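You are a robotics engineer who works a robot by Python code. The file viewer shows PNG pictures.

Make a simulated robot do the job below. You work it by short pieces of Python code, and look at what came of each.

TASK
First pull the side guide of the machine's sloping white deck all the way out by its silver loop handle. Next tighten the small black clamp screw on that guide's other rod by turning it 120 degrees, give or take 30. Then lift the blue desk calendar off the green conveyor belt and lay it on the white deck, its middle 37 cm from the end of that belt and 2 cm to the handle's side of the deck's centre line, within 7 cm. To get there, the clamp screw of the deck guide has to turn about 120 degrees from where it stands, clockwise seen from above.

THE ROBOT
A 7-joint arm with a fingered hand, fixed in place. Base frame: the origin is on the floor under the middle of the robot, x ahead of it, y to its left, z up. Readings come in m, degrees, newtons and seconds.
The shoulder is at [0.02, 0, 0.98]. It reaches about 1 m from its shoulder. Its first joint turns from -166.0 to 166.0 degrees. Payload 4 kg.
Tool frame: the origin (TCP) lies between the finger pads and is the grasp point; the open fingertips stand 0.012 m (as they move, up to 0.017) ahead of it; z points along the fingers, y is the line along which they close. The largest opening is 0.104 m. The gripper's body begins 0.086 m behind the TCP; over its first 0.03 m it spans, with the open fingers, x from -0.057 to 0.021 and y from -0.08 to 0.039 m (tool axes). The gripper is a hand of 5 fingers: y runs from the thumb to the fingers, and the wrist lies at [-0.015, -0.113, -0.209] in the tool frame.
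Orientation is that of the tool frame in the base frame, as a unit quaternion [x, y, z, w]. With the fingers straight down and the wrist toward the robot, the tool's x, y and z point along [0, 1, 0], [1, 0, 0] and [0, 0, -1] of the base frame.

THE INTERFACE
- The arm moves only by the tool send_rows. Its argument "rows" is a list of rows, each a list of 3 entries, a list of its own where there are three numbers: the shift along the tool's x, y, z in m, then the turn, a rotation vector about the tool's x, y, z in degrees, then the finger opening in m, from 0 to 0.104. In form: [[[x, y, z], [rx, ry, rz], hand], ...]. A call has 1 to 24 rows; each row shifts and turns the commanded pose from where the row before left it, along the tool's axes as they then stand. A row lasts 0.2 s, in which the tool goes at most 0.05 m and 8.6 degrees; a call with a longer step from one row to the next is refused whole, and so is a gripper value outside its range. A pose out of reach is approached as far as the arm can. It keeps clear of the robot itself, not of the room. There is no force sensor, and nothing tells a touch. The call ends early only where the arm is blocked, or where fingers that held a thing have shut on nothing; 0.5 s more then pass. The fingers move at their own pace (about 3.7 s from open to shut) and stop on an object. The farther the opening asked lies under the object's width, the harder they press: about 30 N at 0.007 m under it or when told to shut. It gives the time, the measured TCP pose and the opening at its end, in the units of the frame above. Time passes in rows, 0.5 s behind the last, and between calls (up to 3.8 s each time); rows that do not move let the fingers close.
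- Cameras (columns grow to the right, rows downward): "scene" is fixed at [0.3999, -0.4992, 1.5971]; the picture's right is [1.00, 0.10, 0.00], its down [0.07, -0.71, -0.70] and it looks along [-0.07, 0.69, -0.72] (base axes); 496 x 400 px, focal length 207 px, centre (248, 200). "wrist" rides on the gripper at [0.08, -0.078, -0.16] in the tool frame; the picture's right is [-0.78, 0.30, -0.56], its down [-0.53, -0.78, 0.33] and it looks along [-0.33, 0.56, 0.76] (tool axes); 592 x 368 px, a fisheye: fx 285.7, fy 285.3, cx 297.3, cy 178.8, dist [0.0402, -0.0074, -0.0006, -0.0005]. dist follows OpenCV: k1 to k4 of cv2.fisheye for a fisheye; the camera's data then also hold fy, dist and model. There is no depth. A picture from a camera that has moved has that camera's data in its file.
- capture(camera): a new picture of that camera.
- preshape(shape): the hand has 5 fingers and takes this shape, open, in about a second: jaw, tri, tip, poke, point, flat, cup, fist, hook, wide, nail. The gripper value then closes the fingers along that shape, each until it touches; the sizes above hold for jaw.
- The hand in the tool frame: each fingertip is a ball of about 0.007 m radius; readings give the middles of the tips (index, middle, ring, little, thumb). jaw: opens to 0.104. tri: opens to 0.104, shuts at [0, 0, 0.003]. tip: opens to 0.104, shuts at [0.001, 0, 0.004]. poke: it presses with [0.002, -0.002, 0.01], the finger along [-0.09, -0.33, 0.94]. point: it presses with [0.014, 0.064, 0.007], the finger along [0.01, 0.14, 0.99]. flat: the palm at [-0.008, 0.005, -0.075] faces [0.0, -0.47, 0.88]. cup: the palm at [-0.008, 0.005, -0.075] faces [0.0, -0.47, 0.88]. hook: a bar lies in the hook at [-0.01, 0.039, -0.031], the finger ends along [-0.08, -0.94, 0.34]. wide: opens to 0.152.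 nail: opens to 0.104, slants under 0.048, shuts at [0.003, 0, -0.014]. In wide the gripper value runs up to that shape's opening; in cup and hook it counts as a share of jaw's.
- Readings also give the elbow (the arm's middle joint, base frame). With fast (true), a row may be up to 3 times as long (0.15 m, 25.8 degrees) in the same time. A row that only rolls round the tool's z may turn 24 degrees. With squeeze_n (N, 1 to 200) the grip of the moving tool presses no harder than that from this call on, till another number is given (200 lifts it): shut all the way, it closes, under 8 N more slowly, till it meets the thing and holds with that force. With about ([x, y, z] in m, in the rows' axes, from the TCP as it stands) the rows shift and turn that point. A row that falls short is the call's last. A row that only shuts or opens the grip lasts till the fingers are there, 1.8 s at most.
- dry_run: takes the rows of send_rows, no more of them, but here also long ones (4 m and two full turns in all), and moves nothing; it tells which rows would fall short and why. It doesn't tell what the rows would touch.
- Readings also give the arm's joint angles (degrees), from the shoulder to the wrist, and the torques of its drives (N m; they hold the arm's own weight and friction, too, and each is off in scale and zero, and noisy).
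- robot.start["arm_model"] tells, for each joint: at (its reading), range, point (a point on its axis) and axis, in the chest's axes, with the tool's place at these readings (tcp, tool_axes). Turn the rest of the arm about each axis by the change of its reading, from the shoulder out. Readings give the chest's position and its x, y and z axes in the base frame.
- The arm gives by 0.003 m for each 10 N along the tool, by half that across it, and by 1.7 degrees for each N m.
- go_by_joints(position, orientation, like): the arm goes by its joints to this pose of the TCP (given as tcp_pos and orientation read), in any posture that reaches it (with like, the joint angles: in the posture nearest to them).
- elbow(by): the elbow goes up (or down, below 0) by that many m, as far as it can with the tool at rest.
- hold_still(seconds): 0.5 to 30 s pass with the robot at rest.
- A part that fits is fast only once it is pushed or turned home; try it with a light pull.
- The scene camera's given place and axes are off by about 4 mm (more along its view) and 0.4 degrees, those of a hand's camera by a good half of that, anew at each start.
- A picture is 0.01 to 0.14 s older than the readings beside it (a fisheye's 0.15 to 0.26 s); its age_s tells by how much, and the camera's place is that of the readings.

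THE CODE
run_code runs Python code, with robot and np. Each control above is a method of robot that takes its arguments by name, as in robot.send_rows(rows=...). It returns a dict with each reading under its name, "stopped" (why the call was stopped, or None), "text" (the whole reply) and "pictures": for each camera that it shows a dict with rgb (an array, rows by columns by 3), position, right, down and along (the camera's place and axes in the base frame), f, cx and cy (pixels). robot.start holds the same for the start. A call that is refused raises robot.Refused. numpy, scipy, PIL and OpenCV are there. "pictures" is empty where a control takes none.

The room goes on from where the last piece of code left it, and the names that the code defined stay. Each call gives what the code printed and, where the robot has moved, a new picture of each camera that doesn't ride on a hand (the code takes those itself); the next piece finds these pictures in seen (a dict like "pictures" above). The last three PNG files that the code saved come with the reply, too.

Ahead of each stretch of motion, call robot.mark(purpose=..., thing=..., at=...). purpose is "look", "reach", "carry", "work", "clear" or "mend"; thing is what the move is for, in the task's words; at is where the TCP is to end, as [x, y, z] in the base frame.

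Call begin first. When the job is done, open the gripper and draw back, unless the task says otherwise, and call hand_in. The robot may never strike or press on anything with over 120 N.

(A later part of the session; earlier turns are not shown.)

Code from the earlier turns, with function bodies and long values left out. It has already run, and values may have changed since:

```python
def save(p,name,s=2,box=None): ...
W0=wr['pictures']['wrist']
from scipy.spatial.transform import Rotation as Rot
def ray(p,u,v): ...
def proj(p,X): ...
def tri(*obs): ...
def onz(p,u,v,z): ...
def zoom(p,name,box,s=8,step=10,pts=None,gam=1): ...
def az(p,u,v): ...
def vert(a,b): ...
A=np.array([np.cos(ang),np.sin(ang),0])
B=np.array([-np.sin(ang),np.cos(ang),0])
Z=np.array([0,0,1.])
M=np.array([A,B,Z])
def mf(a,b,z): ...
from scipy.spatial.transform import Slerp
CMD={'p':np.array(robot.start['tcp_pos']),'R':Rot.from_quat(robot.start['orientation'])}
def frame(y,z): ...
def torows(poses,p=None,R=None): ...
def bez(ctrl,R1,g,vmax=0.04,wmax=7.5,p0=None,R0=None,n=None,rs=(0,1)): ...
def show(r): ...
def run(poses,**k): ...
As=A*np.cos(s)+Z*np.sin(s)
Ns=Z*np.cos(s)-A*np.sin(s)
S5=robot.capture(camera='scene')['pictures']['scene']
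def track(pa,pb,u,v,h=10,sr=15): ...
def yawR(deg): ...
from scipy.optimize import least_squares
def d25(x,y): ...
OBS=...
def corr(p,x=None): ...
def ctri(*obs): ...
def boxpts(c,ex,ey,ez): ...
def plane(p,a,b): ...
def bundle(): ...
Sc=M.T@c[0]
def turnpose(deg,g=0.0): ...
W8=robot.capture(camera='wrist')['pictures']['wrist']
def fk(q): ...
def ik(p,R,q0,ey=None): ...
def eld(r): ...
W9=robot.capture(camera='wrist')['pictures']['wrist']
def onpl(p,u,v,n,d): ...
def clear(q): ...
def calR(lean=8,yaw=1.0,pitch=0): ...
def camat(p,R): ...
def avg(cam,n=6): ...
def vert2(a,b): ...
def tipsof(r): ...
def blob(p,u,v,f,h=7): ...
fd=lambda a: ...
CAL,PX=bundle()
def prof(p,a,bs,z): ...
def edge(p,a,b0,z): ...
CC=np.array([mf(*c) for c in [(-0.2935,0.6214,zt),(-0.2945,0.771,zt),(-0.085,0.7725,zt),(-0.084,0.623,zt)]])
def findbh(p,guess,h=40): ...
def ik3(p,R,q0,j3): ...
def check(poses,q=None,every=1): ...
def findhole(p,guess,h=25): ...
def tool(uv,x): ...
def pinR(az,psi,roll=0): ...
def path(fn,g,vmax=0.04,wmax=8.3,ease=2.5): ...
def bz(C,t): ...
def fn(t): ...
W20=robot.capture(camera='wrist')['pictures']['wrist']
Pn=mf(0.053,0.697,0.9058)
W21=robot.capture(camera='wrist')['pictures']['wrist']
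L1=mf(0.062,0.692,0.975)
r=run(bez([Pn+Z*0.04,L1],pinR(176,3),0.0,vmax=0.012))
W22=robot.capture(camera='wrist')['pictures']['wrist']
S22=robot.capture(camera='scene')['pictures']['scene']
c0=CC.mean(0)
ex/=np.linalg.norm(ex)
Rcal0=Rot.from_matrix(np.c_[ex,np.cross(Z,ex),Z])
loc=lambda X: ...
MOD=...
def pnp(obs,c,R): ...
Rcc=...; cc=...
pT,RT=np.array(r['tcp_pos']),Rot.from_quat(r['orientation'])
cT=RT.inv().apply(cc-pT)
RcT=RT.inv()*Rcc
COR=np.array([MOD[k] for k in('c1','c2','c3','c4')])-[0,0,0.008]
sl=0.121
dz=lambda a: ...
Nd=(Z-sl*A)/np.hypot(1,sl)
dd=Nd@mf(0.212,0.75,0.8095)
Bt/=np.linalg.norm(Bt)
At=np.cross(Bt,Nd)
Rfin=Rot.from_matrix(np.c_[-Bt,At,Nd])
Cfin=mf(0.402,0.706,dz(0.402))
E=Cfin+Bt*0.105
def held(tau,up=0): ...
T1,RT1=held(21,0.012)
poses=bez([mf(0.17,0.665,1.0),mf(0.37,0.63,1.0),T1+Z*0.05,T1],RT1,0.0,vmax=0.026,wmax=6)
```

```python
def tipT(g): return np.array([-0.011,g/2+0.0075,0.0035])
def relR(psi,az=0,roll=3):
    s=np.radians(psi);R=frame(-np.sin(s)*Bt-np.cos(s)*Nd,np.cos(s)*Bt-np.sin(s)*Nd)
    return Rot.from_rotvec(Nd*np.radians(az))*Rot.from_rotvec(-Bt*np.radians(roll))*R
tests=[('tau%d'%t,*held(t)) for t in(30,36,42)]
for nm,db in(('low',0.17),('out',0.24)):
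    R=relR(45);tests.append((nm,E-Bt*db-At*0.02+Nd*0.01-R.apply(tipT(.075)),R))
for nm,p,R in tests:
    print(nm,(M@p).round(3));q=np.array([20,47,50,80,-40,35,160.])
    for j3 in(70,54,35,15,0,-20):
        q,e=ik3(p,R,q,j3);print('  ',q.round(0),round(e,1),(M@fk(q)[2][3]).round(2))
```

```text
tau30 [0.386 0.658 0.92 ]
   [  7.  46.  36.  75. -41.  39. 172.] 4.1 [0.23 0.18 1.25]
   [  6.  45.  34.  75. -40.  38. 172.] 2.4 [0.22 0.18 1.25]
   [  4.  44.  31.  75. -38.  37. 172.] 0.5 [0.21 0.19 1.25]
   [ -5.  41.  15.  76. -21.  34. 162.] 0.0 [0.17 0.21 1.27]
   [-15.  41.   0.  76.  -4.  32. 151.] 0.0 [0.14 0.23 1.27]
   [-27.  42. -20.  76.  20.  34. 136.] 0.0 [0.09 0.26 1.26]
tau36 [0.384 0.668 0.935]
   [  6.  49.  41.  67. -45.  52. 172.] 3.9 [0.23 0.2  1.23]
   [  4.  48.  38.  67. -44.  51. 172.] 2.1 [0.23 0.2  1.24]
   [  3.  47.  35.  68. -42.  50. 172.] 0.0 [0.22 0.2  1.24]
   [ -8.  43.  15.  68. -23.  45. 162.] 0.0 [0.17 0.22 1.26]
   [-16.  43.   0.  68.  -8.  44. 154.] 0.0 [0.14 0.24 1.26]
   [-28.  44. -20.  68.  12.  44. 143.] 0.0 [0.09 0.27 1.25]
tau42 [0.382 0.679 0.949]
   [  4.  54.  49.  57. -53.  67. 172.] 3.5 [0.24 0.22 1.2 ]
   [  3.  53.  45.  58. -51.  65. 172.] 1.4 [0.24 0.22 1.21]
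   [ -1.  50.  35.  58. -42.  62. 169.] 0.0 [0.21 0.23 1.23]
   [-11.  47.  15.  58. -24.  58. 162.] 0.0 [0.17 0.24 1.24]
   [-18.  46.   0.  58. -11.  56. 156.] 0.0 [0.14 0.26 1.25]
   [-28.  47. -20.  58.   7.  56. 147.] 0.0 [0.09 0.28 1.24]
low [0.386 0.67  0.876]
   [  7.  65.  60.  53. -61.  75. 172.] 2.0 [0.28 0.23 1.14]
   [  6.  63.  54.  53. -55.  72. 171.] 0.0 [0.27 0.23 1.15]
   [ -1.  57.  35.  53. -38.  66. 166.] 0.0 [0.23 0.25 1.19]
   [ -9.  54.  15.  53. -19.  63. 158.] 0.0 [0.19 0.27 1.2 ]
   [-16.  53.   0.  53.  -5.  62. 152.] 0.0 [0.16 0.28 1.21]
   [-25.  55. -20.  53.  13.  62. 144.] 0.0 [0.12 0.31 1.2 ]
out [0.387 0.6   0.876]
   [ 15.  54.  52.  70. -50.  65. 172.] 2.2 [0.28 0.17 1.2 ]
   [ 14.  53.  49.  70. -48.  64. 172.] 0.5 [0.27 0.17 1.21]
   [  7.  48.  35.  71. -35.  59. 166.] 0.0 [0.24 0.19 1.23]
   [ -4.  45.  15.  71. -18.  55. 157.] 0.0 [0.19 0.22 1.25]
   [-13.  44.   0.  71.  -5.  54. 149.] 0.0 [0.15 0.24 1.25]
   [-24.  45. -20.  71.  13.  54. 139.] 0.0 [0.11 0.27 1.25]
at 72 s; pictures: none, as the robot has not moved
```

```python
Cfin=mf(0.406,0.706,dz(0.406));E=Cfin+Bt*0.105
T1,RT1=held(34,0.014)
poses=bez([mf(0.16,0.67,1.015),mf(0.37,0.64,1.02),T1+Z*0.045,T1],RT1,0.0,vmax=0.026,wmax=6)
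print(len(poses));q=check(poses,every=4);ok=True
for p,R,_ in poses:
    X=(p+R.apply(cT+RcT.apply(COR)))@M.T
    for x in X:
        floor=0.9015 if x[0]<0.045 else (0.85 if 0.26<x[0]<0.315 else dz(x[0]))
        if x[2]-floor<0.011: ok=False;print('low',x)
d=robot.dry_run(rows=torows(poses[:24]));print(d['text'],ok)
if ok and len(poses)<=24 and 'every row is in reach' in d['text']:
    robot.mark(purpose='carry',thing='blue desk calendar',at=held(34)[0].tolist())
    r=run(poses);print(r['fingertips'],r['joint angles'],r['elbow']);r23=r
    W23=robot.capture(camera='wrist')['pictures']['wrist'];S23=robot.capture(camera='scene')['pictures']['scene']
    pT,RT=np.array(r['tcp_pos']),Rot.from_quat(r['orientation']);X=pT+RT.apply(cT+RcT.apply(COR+[0,0,.008]))
    zoom(corr(W23),'a.png',(130,110,380,330),5,step=10,pts=X);zoom(corr(S23),'b.png',(260,130,400,260),7,pts=X);zoom(corr(W23),'c.png',(0,0,592,368),2.5,step=50)
```

```text
23
[0.068 0.691 0.977] [-5. 66. 54. 45.  2. 86. 87.] e 0.0 wr [0.268 0.657 1.104] cam [0.23  0.756 1.065] post 0.35
[0.154 0.675 0.998] [ 6. 58. 54. 54. -0. 78. 95.] e 0.0 wr [0.323 0.595 1.146] cam [0.317 0.698 1.102] post 0.35
[0.252 0.662 1.006] [ 13.  54.  54.  57.  -6.  72. 106.] e 0.0 wr [0.373 0.544 1.174] cam [0.403 0.642 1.128] post 0.35
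[0.329 0.657 1.   ] [ 17.  52.  54.  59. -16.  64. 119.] e 0.0 wr [0.391 0.517 1.183] cam [0.453 0.601 1.139] post 0.35
[0.373 0.66  0.982] [ 17.  51.  54.  64. -31.  56. 141.] e 0.0 wr [0.371 0.517 1.172] cam [0.459 0.576 1.136] post 0.35
[0.386 0.664 0.953] [ 14.  51.  54.  68. -52.  53. 171.] e 0.0 wr [0.322 0.537 1.144] cam [0.427 0.567 1.117] post 0.35
[0.387 0.664 0.945] [  6.  47.  39.  69. -43.  49. 172.] e 1.9 wr [0.309 0.544 1.136] cam [0.415 0.566 1.111] post 0.35
low [0.29981872 0.79969584 0.86090269]
low [0.31426802 0.80548608 0.84964857]
every row is in reach
fingertips at the last pose, as now bent (base frame): [[0.749, 0.183, 0.937], [0.738, 0.194, 0.933], [0.725, 0.204, 0.931], [0.707, 0.208, 0.93], [0.749, 0.195, 0.951]] False
at 72 s; pictures: scene
```

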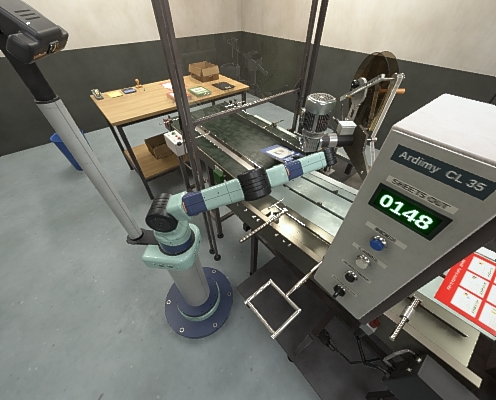

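```python
poses=bez([mf(0.17,0.67,1.025),mf(0.39,0.645,1.03),T1+Z*0.075,T1],RT1,0.0,vmax=0.028,wmax=6.5,rs=(0,0.87))
print(len(poses));q=check(poses,every=5);ok=True
for p,R,_ in poses:
    X=(p+R.apply(cT+RcT.apply(COR)))@M.T
    for x in np.r_[X,np.linspace(X[0],X[1],9)]:
        floor=0.9015 if x[0]<0.045 else (0.85 if 0.26<x[0]<0.318 else dz(x[0]))
        if x[2]-floor<0.011: ok=False;print('low',x)
d=robot.dry_run(rows=torows(poses[:24]));print(d['text'],ok)
if ok and len(poses)<=24 and 'every row is in reach' in d['text']:
    robot.mark(purpose='carry',thing='blue desk calendar',at=held(34)[0].tolist())
    r=run(poses);print(r['fingertips'],r['joint angles'],r['elbow']);r23=r
    W23=robot.capture(camera='wrist')['pictures']['wrist'];S23=robot.capture(camera='scene')['pictures']['scene']
    pT,RT=np.array(r['tcp_pos']),Rot.from_quat(r['orientation']);X=pT+RT.apply(cT+RcT.apply(COR+[0,0,.008]))
    zoom(corr(W23),'a.png',(130,110,380,330),5,step=10,pts=X);zoom(corr(S23),'b.png',(260,130,400,260),7,pts=X);zoom(corr(W23),'c.png',(0,0,592,368),2.5,step=50)
```

```text
23
[0.069 0.691 0.978] [-5. 66. 54. 45.  2. 86. 87.] e 0.0 wr [0.268 0.657 1.104] cam [0.23  0.755 1.066] post 0.35
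[0.187 0.672 1.009] [  9.  55.  54.  56.  -2.  75. 101.] e 0.0 wr [0.337 0.573 1.166] cam [0.347 0.676 1.121] post 0.35
[0.304 0.661 1.018] [ 16.  50.  54.  59. -14.  66. 119.] e 0.0 wr [0.374 0.522 1.199] cam [0.432 0.608 1.155] post 0.35
[0.371 0.66  1.003] [ 16.  48.  54.  64. -35.  57. 149.] e 0.0 wr [0.349 0.52  1.195] cam [0.443 0.571 1.161] post 0.35
[0.387 0.664 0.958] [  7.  46.  41.  68. -44.  51. 172.] e 1.7 wr [0.309 0.544 1.149] cam [0.415 0.565 1.125] post 0.35
[0.387 0.664 0.945] [  6.  47.  39.  69. -43.  49. 172.] e 1.9 wr [0.309 0.544 1.136] cam [0.415 0.566 1.111] post 0.35
every row is in reach
fingertips at the last pose, as now bent (base frame): [[0.75, 0.183, 0.937], [0.739, 0.194, 0.933], [0.726, 0.204, 0.931], [0.707, 0.208, 0.93], [0.749, 0.195, 0.951]] True
t 77.1 stop None abz [0.3877 0.6641 0.9435] err [ 0.0008 -0.     -0.0011] rerr [-0.2 -0.  -0.4] gap 0.0028 tq [0.47, -24.79, 1.34, -9.21, -0.15, -0.93, -0.03]
[[0.0052, 0.0074, 0.0045], [-0.0109, 0.0085, 0.0031], [-0.0286, 0.0086, 0.0002], [-0.0415, 0.0074, -0.0128], [-0.0004, -0.0102, 0.0019]] [-7.6, 41.7, 13.8, 69.3, -20.2, 43.3, 161.0] [0.2734, 0.0322, 1.2654]
at 77 s; pictures: scene, a.png, b.png, c.png
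```

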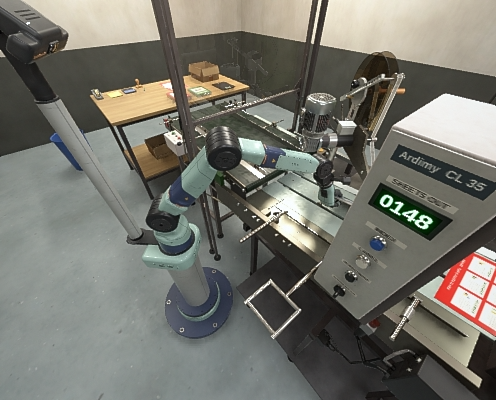

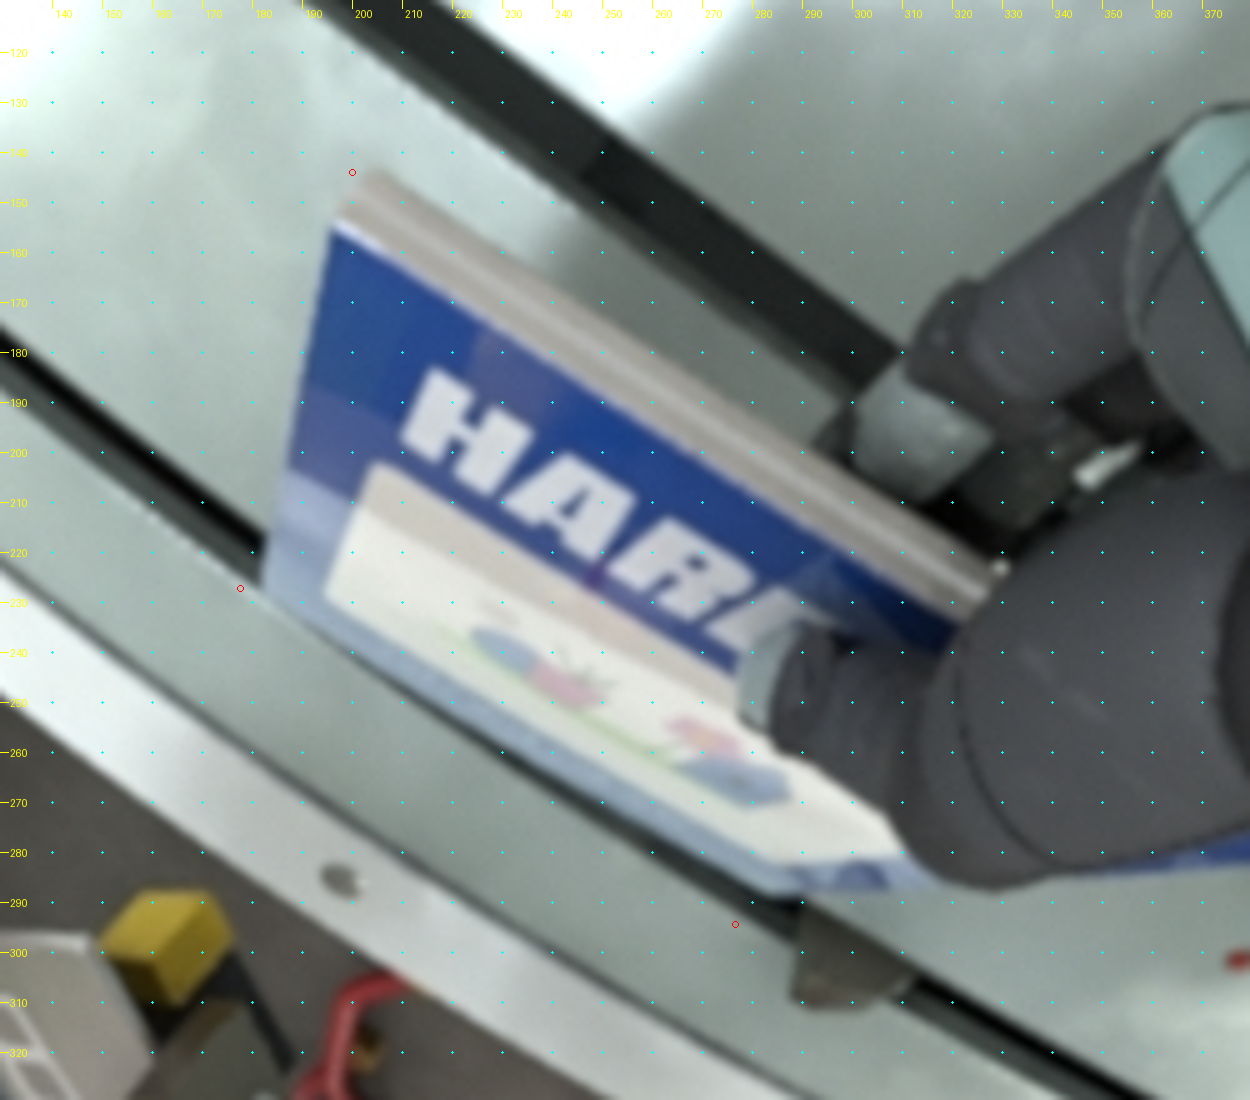

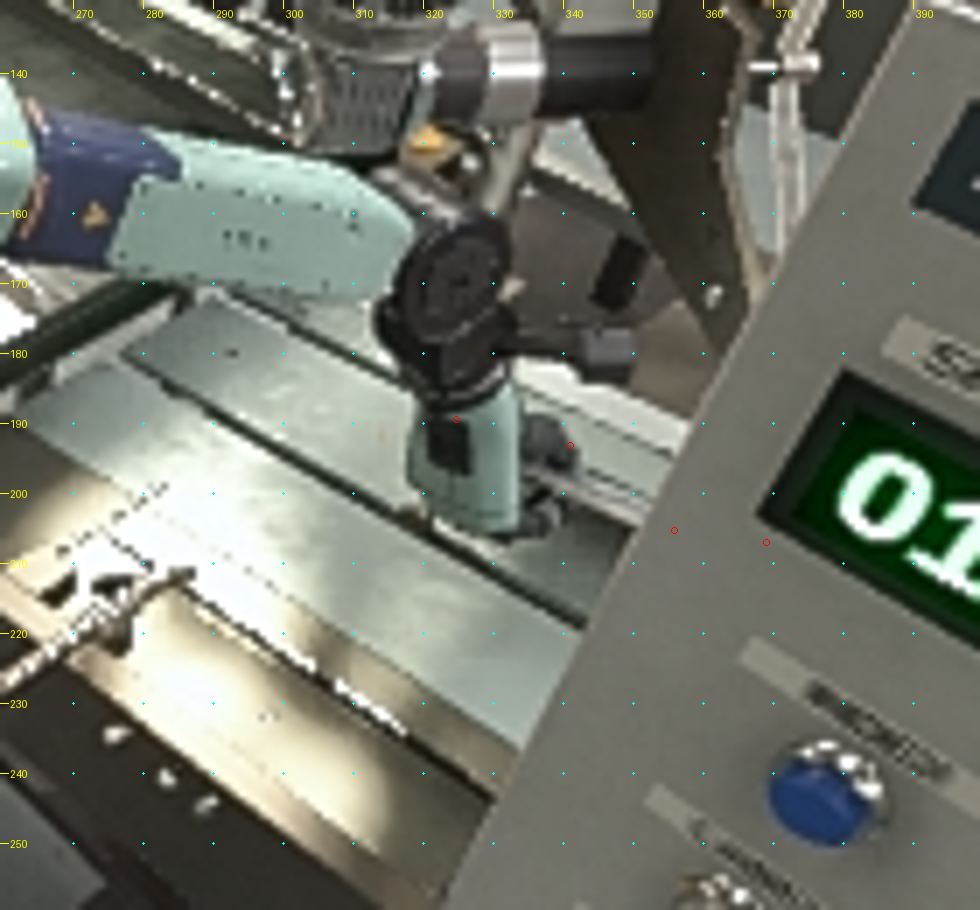

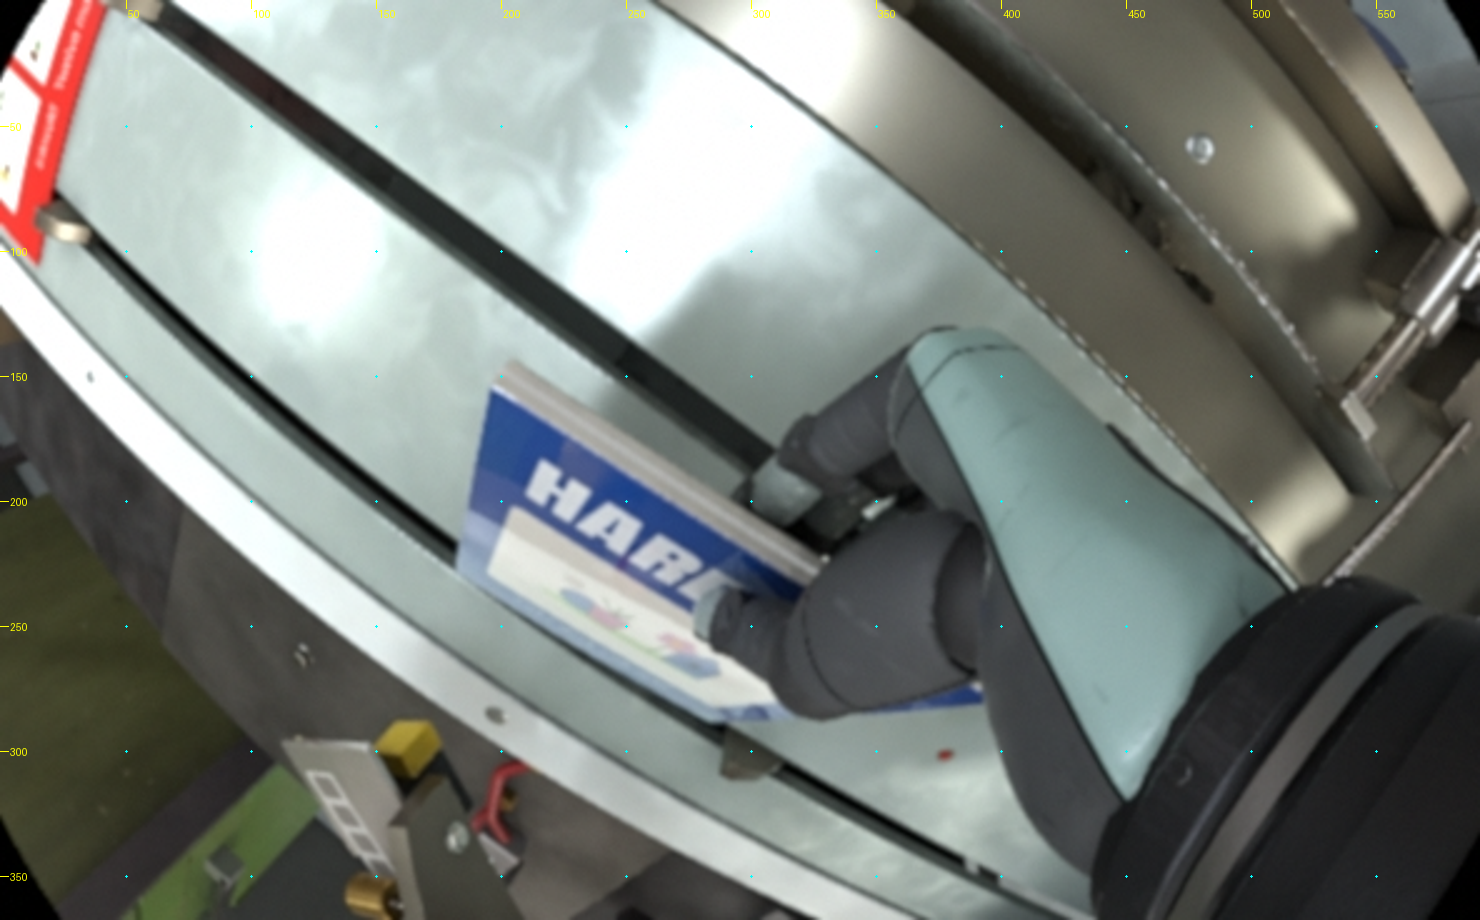

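```python
cc,Rcc=pnp([(W23,'c1',(282.5,288.3)),(W23,'c2',(181.3,227.3)),(W23,'c3',(196,154.5)),(W23,'fl',(270.7,257)),(W23,'bh',(278,265.3)),(W23,'w2',(194.7,228.5)),(W23,'w3',(204.7,202)),(W23,'w1',(284.5,282))],pT+RT.apply(cT),RT*RcT)
cT=RT.inv().apply(cc-pT);RcT=RT.inv()*Rcc
X=cc+Rcc.apply(COR);print((X@M.T).round(3),(X@Nd-dd).round(4),cT,RcT.apply(Z));print((cT+RcT.apply(COR)).round(3))
print('hole',ctri(*OBS['hole'],(W23,197.5,285.5)),'dot2',ctri(*OBS['dot2'],(W23,*d25(945,755))),'tray bolt',ctri((W8,*d25(722,365)),(W9,*d25(492,335)),(W23,*d25(1199,148))))
for nm,uv in [('slot2 near',(160,199)),('slot2 far',(155,205)),('slot2 near',(330,314)),('slot1 near',(262,145)),('slot1 far',(250,156)),('lug',(289,296)),('near edge',d25(900,180)),('far edge',(230,293))]: print(nm,(M@onpl(corr(W23),*uv,Nd,dd)).round(3))
```

```text
res 0.84
[[0.329 0.802 0.827]
 [0.476 0.81  0.852]
 [0.464 0.641 0.976]
 [0.317 0.634 0.951]] [0.0032 0.01   0.135  0.1283] [-0.00587593 -0.00158889  0.07209728] [ 0.06945698 -0.99333559  0.09197902]
[[-0.096  0.009  0.164]
 [ 0.052  0.021  0.185]
 [ 0.083  0.004 -0.021]
 [-0.064 -0.008 -0.043]]
hole (array([0.4138, 0.9068, 0.8338]), [0.0015, 0.0013, 0.001]) dot2 (array([0.2125, 0.7482, 0.81  ]), [0.0007, 0.0017, 0.0023, 0.0025, 0.0006, 0.002]) tray bolt (array([0.3479, 0.4603, 0.8267]), [0.0005, 0.0001, 0.0005])
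slot2 near [0.521 0.813 0.847]
slot2 far [0.523 0.827 0.847]
slot2 near [0.245 0.812 0.813]
slot1 near [0.457 0.672 0.839]
slot1 far [0.46  0.69  0.839]
lug [0.31  0.823 0.821]
near edge [0.428 0.554 0.836]
far edge [0.372 0.881 0.829]
at 77 s; pictures: none, as the robot has not moved
```

```python
Cfin=mf(0.406,0.696,dz(0.406));E=Cfin+Bt*0.105
pa,Ra=held(36.5,0.002);pb,Rb=held(36.5,-0.001)
poses=[((CMD['p']+pa)/2+Z*.001,Slerp([0,1],Rot.concatenate([CMD['R'],Ra]))(.5),0.0),(pa,Ra,0.0),(pb,Rb,0.0)]
for dt in (2,5,8,10.5,12):
    Q=Rot.from_rotvec(At*np.radians(dt));poses.append((E+Q.apply(pb-E),Rb,0.0))
pc=poses[-1][0];poses.append((pc,Rb,0.018))
tip0=pc+Rb.apply(tipT(.018));v=tip0-E;r0=np.hypot(v@Bt,v@Nd);th0=np.arctan2(v@Nd,-v@Bt);a0=v@At
azh=np.degrees(np.arctan2(-Rb.apply(Z)@At,Rb.apply(Z)@Bt));print(r0,np.degrees(th0),a0,azh,(np.array([At,Bt,Nd])@Rb.as_matrix()).round(2))
Rl=relR(40,az=-4,roll=3);sl_=Slerp([0,1],Rot.concatenate([Rb,Rl]));r1=0.186;th1=np.arcsin(0.0105/r1)
N=13;w=np.minimum(1,np.minimum(np.arange(N)+1,N-np.arange(N))/3);ts=np.minimum(1,np.cumsum(w)/w.sum())
for t in ts:
    g=0.018+(0.072-0.018)*t;R=sl_(t);rr=r0+(r1-r0)*t*t;th=th0+(th1-th0)*t
    poses.append((E+At*a0+rr*(-Bt*np.cos(th)+Nd*np.sin(th))-R.apply(tipT(g)),R,g))
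check(poses,every=7);d=robot.dry_run(rows=torows(poses));print(d['text'])
if 'every row is in reach' in d['text']:
    robot.mark(purpose='carry',thing='blue desk calendar',at=poses[-1][0].tolist())
    r=run(poses);print(r['fingertips'],r['joint angles'],(tipsof(r)@Nd-dd).round(4),(tipsof(r)@M.T).round(3))
    W24=robot.capture(camera='wrist')['pictures']['wrist'];S24=robot.capture(camera='scene')['pictures']['scene']
    XF=Cfin+Rfin.apply(COR+[0,0,.016])
    zoom(corr(S24),'b.png',(260,130,400,260),7,pts=XF);zoom(corr(W24),'c.png',(0,0,592,368),2.5,step=50,pts=XF)
```

```text
0.17437804331378184 18.440390439864064 -0.013435812790619298 -9.64466377635759 [[ 0.99  0.08  0.14]
 [-0.08 -0.53  0.85]
 [ 0.15 -0.85 -0.51]]
[0.388 0.662 0.943] [ -7.  42.  14.  69. -19.  44. 161.] e 0.0 wr [0.31  0.543 1.134] cam [0.418 0.562 1.108] post 0.35
[0.394 0.64  0.905] [ -5.  42.  14.  75. -19.  38. 162.] e 0.0 wr [0.317 0.523 1.098] cam [0.425 0.54  1.069] post 0.35
[0.395 0.641 0.894] [ -6.  45.  14.  70. -17.  45. 161.] e 0.0 wr [0.327 0.538 1.098] cam [0.433 0.551 1.063] post 0.35
[0.399 0.64  0.879] [ -6.  48.  14.  65. -16.  52. 160.] e 0.0 wr [0.341 0.554 1.094] cam [0.445 0.563 1.052] post 0.35
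every row is in reach
fingertips at the last pose, as now bent (base frame): [[0.738, 0.158, 0.871], [0.727, 0.169, 0.869], [0.714, 0.181, 0.868], [0.698, 0.187, 0.874], [0.741, 0.17, 0.885]]
t 82.6 stop None abz [0.3976 0.6405 0.8786] err [-0.0009  0.0006 -0.0004] rerr [-0.1  0.2  0.3] gap 0.0731 tq [0.16, -24.45, 1.63, -8.56, -0.13, -0.31, -0.09]
[[0.0054, 0.044, 0.004], [-0.011, 0.042, 0.0043], [-0.0265, 0.0436, 0.0006], [-0.0421, 0.0444, -0.014], [0.0001, -0.0442, 0.0029]] [-5.9, 48.0, 13.7, 64.8, -15.9, 52.5, 159.2] [0.0104 0.0109 0.0113 0.0193 0.0782] [[0.408 0.615 0.844]
 [0.391 0.617 0.842]
 [0.376 0.614 0.841]
 [0.358 0.603 0.847]
 [0.394 0.671 0.91 ]]
at 83 s; pictures: scene, b.png, c.png
```

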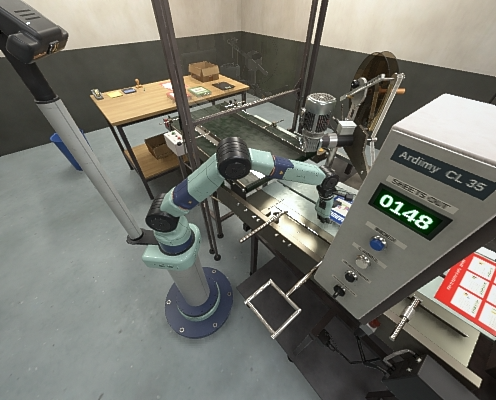

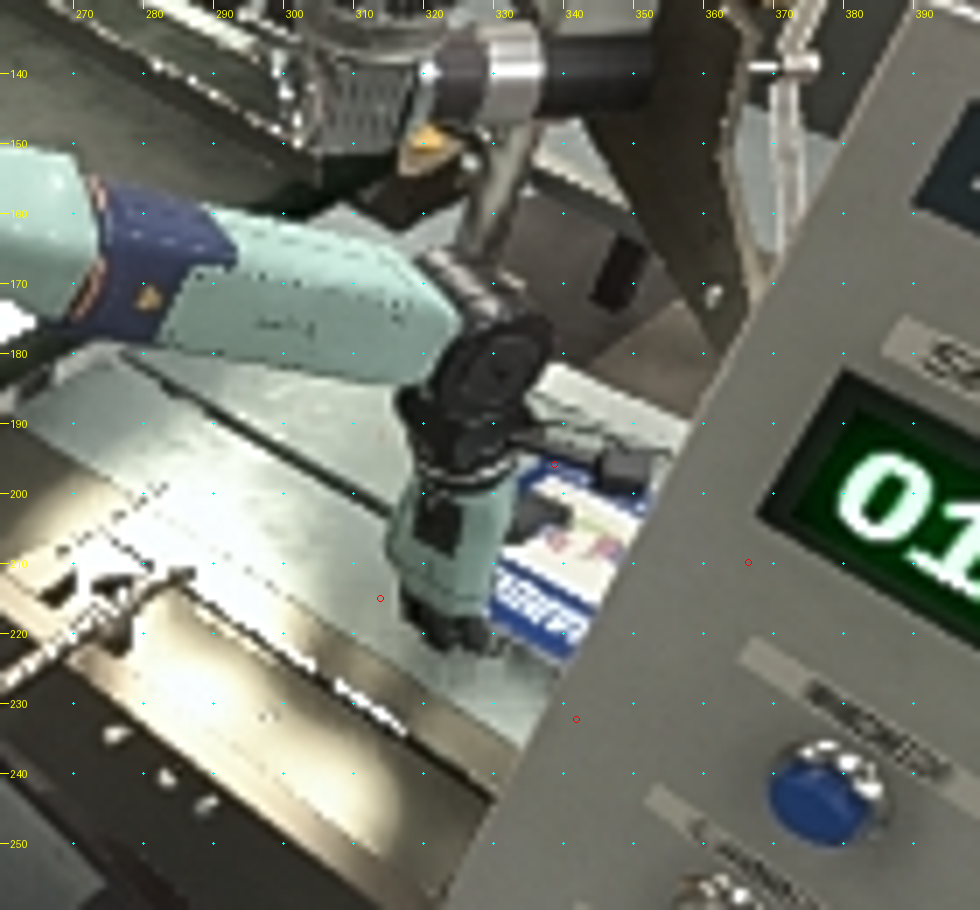

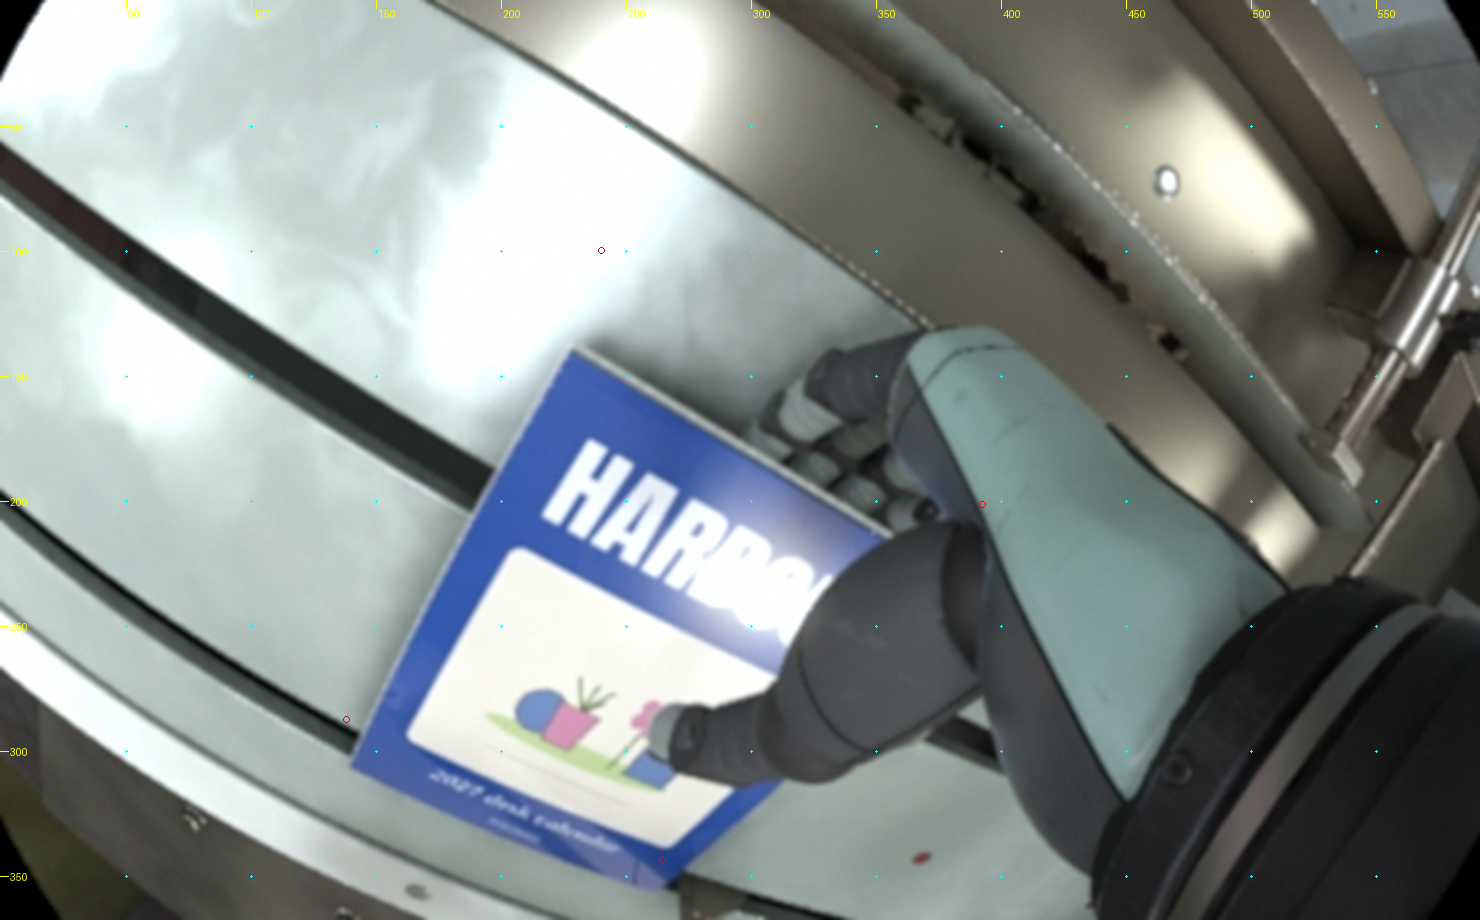

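```python
cc,Rcc=pnp([(W24,'c1',d25(657,892)),(W24,'c2',d25(351,767)),(W24,'c3',d25(573,348)),(W24,'w2',d25(407,737)),(W24,'w3',d25(517,547)),(W24,'w1',d25(668,848))],Cfin,Rfin)
X=cc+Rcc.apply(COR);print(M@cc,(X@M.T).round(3),(X@Nd-dd).round(4))
print([(M@onpl(corr(W24),*d25(*uv),Nd,dd+.008)).round(3) for uv in[(657,892),(351,767),(573,348)]])
```

```text
res 0.94
[0.39459282 0.71841601 0.85201722] [[0.321 0.821 0.825]
 [0.469 0.823 0.844]
 [0.471 0.615 0.863]
 [0.322 0.612 0.844]] [0.0028 0.0036 0.0218 0.0211]
[array([0.318, 0.824, 0.83 ]), array([0.468, 0.828, 0.849]), array([0.472, 0.621, 0.849])]
at 83 s; pictures: none, as the robot has not moved
```

```python
p=CMD['p'];R=CMD['R']
poses=[(p-Nd*dn-Bt*db,R,0.072) for dn,db in[(.0015,.002),(.003,.005),(.003,.009),(.003,.013),(.003,.017),(.003,.021),(.003,.026),(.003,.031),(.003,.035)]]
robot.mark(purpose='clear',thing='blue desk calendar',at=poses[-1][0].tolist())
r=run(poses);print((tipsof(r)@Nd-dd).round(4),(tipsof(r)@M.T).round(3))
W25=robot.capture(camera='wrist')['pictures']['wrist']
zoom(corr(W25),'c.png',(0,0,592,368),2.5,step=50,pts=XF)
```

```text
t 84.9 stop None abz [0.3981 0.6054 0.8778] err [-0.0012  0.0005  0.0017] rerr [-0.3  0.   0.1] gap 0.0724 tq [1.47, -19.99, 0.42, -5.45, -0.21, 0.19, -0.05]
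[0.0106 0.0096 0.0103 0.0185 0.0772] [[0.409 0.58  0.844]
 [0.392 0.581 0.841]
 [0.375 0.579 0.84 ]
 [0.359 0.568 0.846]
 [0.394 0.636 0.909]]
at 85 s; pictures: scene, c.png
```

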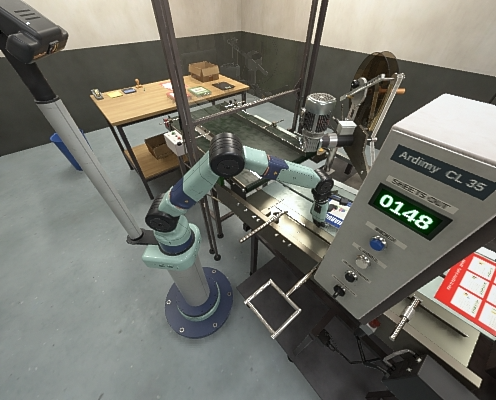

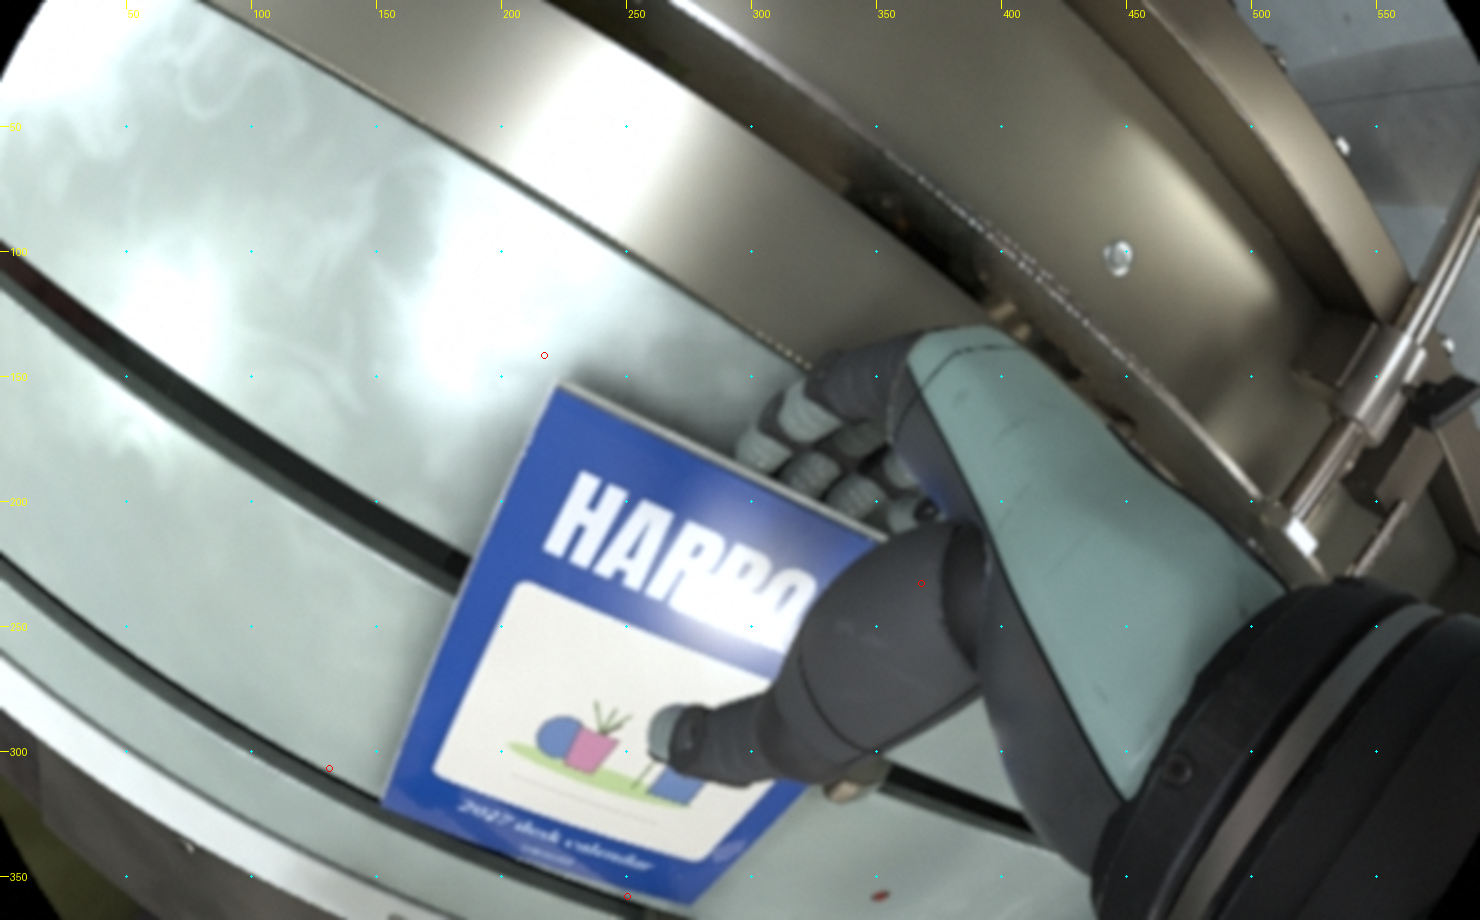

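```python
cc,Rcc=pnp([(W25,'c1',d25(688,906)),(W25,'c2',d25(381,802)),(W25,'c3',d25(556,385)),(W25,'w2',d25(434,772)),(W25,'w3',d25(522,581)),(W25,'w1',d25(699,861))],cc,Rcc)
X=cc+Rcc.apply(COR);print(M@cc,(X@M.T).round(3),(X@Nd-dd).round(4))
print([(M@onpl(corr(W25),*d25(*uv),Nd,dd+.0105)).round(3) for uv in[(688,906),(381,802),(556,385)]])
zoom(corr(seen['scene']),'b.png',(290,170,370,250),12,pts=cc+Rcc.apply(COR+[0,0,.008]))
```

```text
res 0.95
[0.38696327 0.68811199 0.85230888] [[0.305 0.784 0.827]
 [0.453 0.799 0.844]
 [0.471 0.591 0.862]
 [0.323 0.576 0.844]] [0.0058 0.0058 0.0212 0.0212]
[array([0.303, 0.789, 0.831]), array([0.451, 0.803, 0.849]), array([0.473, 0.597, 0.852])]
at 85 s; pictures: b.png
```

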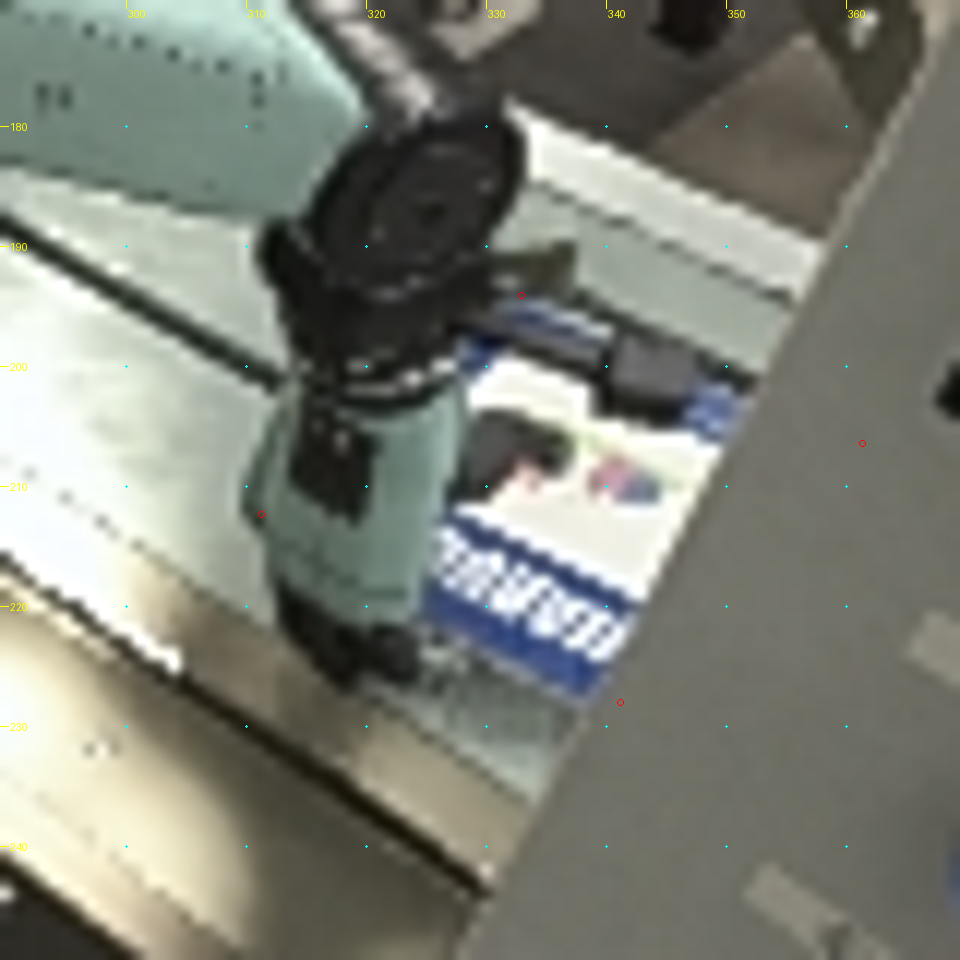

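```python
tipc=CMD['p']+CMD['R'].apply(tipT(.072));Ra=CMD['R'];sl_=Slerp([0,1],Rot.concatenate([Ra,relR(64,az=2,roll=3)]))
N=9;w=np.minimum(1,np.minimum(np.arange(N)+1,N-np.arange(N))/2);ts=np.minimum(1,np.cumsum(w)/w.sum());poses=[]
for t in ts:
    g=0.072+0.032*t;R=sl_(t);poses.append((tipc+Nd*0.003-Bt*0.012*t*t-R.apply(tipT(g)),R,g))
poses.append((poses[-1][0]-Bt*0.004,R,g))
check(poses,every=9);d=robot.dry_run(rows=torows(poses));print(d['text'])
if 'every row is in reach' in d['text']:
    robot.mark(purpose='clear',thing='blue desk calendar',at=poses[-1][0].tolist())
    r=run(poses);print((tipsof(r)@Nd-dd).round(4),(tipsof(r)@M.T).round(3))
    W26=robot.capture(camera='wrist')['pictures']['wrist']
    zoom(corr(W26),'c.png',(0,0,592,368),2.5,step=50,pts=cc+Rcc.apply(COR+[0,0,.008]))
```

```text
[0.399 0.606 0.879] [ -4.  44.  14.  71. -16.  51. 158.] e 0.0 wr [0.341 0.526 1.096] cam [0.446 0.535 1.055] post 0.35
[0.396 0.616 0.872] [-11.  58.  14.  44. -26.  85. 157.] e 0.0 wr [0.34  0.625 1.104] cam [0.444 0.62  1.061] post 0.34
every row is in reach
fingertips at the last pose, as now bent (base frame): [[0.7, 0.115, 0.852], [0.687, 0.127, 0.849], [0.673, 0.137, 0.849], [0.658, 0.143, 0.858], [0.744, 0.181, 0.888]]
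t 87.4 stop None abz [0.3977 0.6161 0.8732] err [ 0.0013 -0.0003  0.0008] rerr [-0.5 -0.2 -0.2] gap 0.1032 tq [0.26, -25.62, 0.72, -7.09, -0.3, -0.08, -0.04]
[0.0142 0.0104 0.0133 0.0318 0.0646] [[0.411 0.569 0.848]
 [0.394 0.561 0.842]
 [0.378 0.561 0.843]
 [0.359 0.556 0.859]
 [0.391 0.67  0.896]]
at 87 s; pictures: scene, c.png
```

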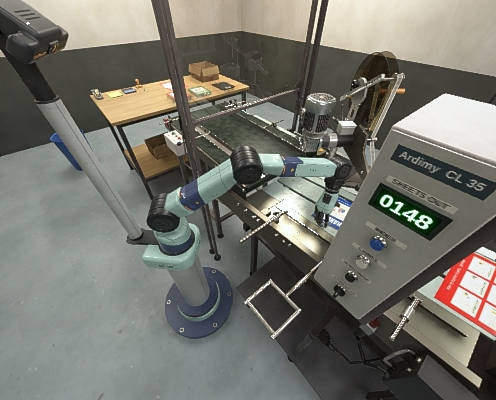

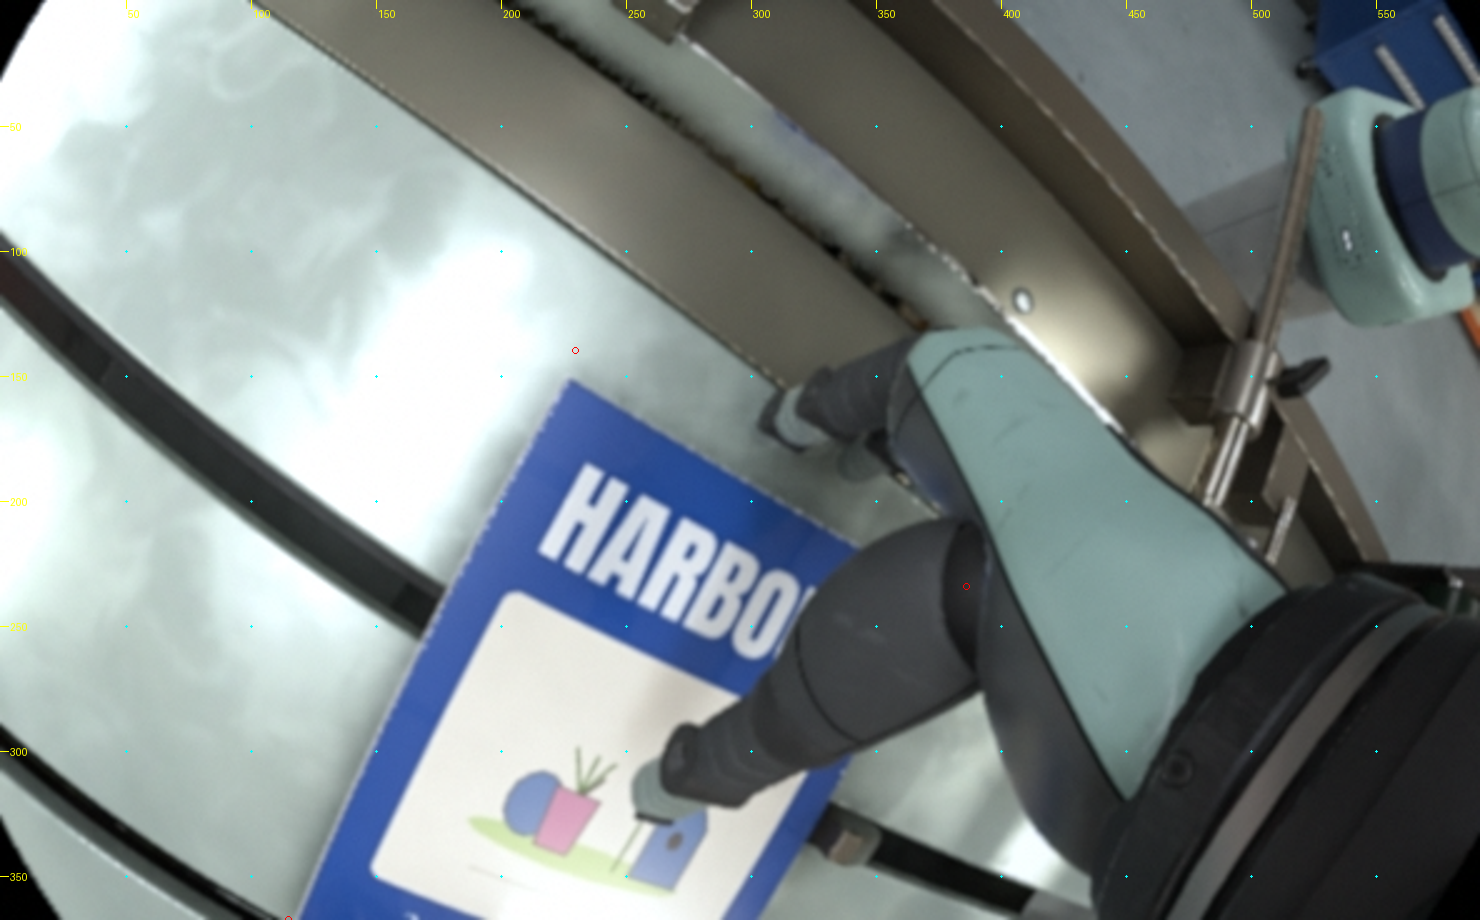

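```python
cc,Rcc=pnp([(W26,'c3',d25(570,378)),(W26,'w2',d25(371,873)),(W26,'w3',d25(511,592)),(W26,'bh',d25(674,841))],cc-Nd*.007,Rfin)
X=cc+Rcc.apply(COR);print(M@cc,(X@M.T).round(3),(X@Nd-dd).round(4))
End=mf(0.33,0.56,1.04)
poses=bez([CMD['p']+Z*0.08-B*0.005,End],relR(46,az=8,roll=5),0.104,vmax=0.03)
check(poses,every=4);d=robot.dry_run(rows=torows(poses));print(d['text'])
if 'every row is in reach' in d['text']:
    robot.mark(purpose='clear',thing='blue desk calendar',at=End.tolist())
    r=run(poses);print(r['elbow'])
    W27=robot.capture(camera='wrist')['pictures']['wrist'];S27=robot.capture(camera='scene')['pictures']['scene']
    zoom(corr(W27),'c.png',(0,0,592,368),2.5,step=50,pts=cc+Rcc.apply(COR+[0,0,.008]))
    Q=Rot.from_rotvec(-Ns*np.radians(120));zoom(corr(W26),'a.png',(490,125,550,180),14,pts=boxpts(Sc,Q.apply(As)*.015,Q.apply(B)*.003,Ns*.006))
    zoom(corr(S27),'b.png',(225,160,375,350),6,pts=cc+Rcc.apply(COR+[0,0,.008]))
    print('guide shift px',track(S5,S27,241,240,5)-[241,240],track(S5,S27,298,310,6)-[298,310])
```

```text
res 0.42
[0.38444252 0.69332903 0.84235652] [[0.302 0.79  0.823]
 [0.449 0.805 0.844]
 [0.47  0.596 0.845]
 [0.322 0.582 0.825]] [0.003  0.0057 0.0048 0.0021]
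[0.396 0.616 0.879] [-13.  57.   9.  45. -22.  83. 155.] e 0.0 wr [0.34  0.622 1.11 ] cam [0.444 0.617 1.068] post 0.34
[0.38  0.6   0.954] [-11.  44.   9.  57. -17.  76. 151.] e 0.0 wr [0.324 0.57  1.184] cam [0.428 0.579 1.142] post 0.34
[0.335 0.564 1.033] [-10.  28.   9.  71. -11.  70. 146.] e 0.0 wr [0.283 0.499 1.256] cam [0.386 0.521 1.217] post 0.34
[0.33 0.56 1.04] [-10.  27.   9.  72. -11.  70. 146.] e 0.0 wr [0.278 0.492 1.263] cam [0.381 0.515 1.223] post 0.34
every row is in reach
fingertips at the last pose, as now bent (base frame): [[0.62, 0.12, 1.002], [0.604, 0.124, 0.994], [0.59, 0.134, 0.994], [0.569, 0.136, 1.007], [0.651, 0.198, 1.078]]
t 89.9 stop None abz [0.3297 0.5609 1.0383] err [-0.0003  0.0009 -0.0017] rerr [-0.1 -0.3 -0.2] gap 0.1033 tq [0.19, -18.72, 1.29, -8.26, -0.13, -0.08, -0.04]
[0.1948, 0.0133, 1.3163]
guide shift px [ 0.01145935 -0.0068512 ] [-0.04092407  0.09051514]
at 90 s; pictures: scene, c.png, a.png, b.png
```

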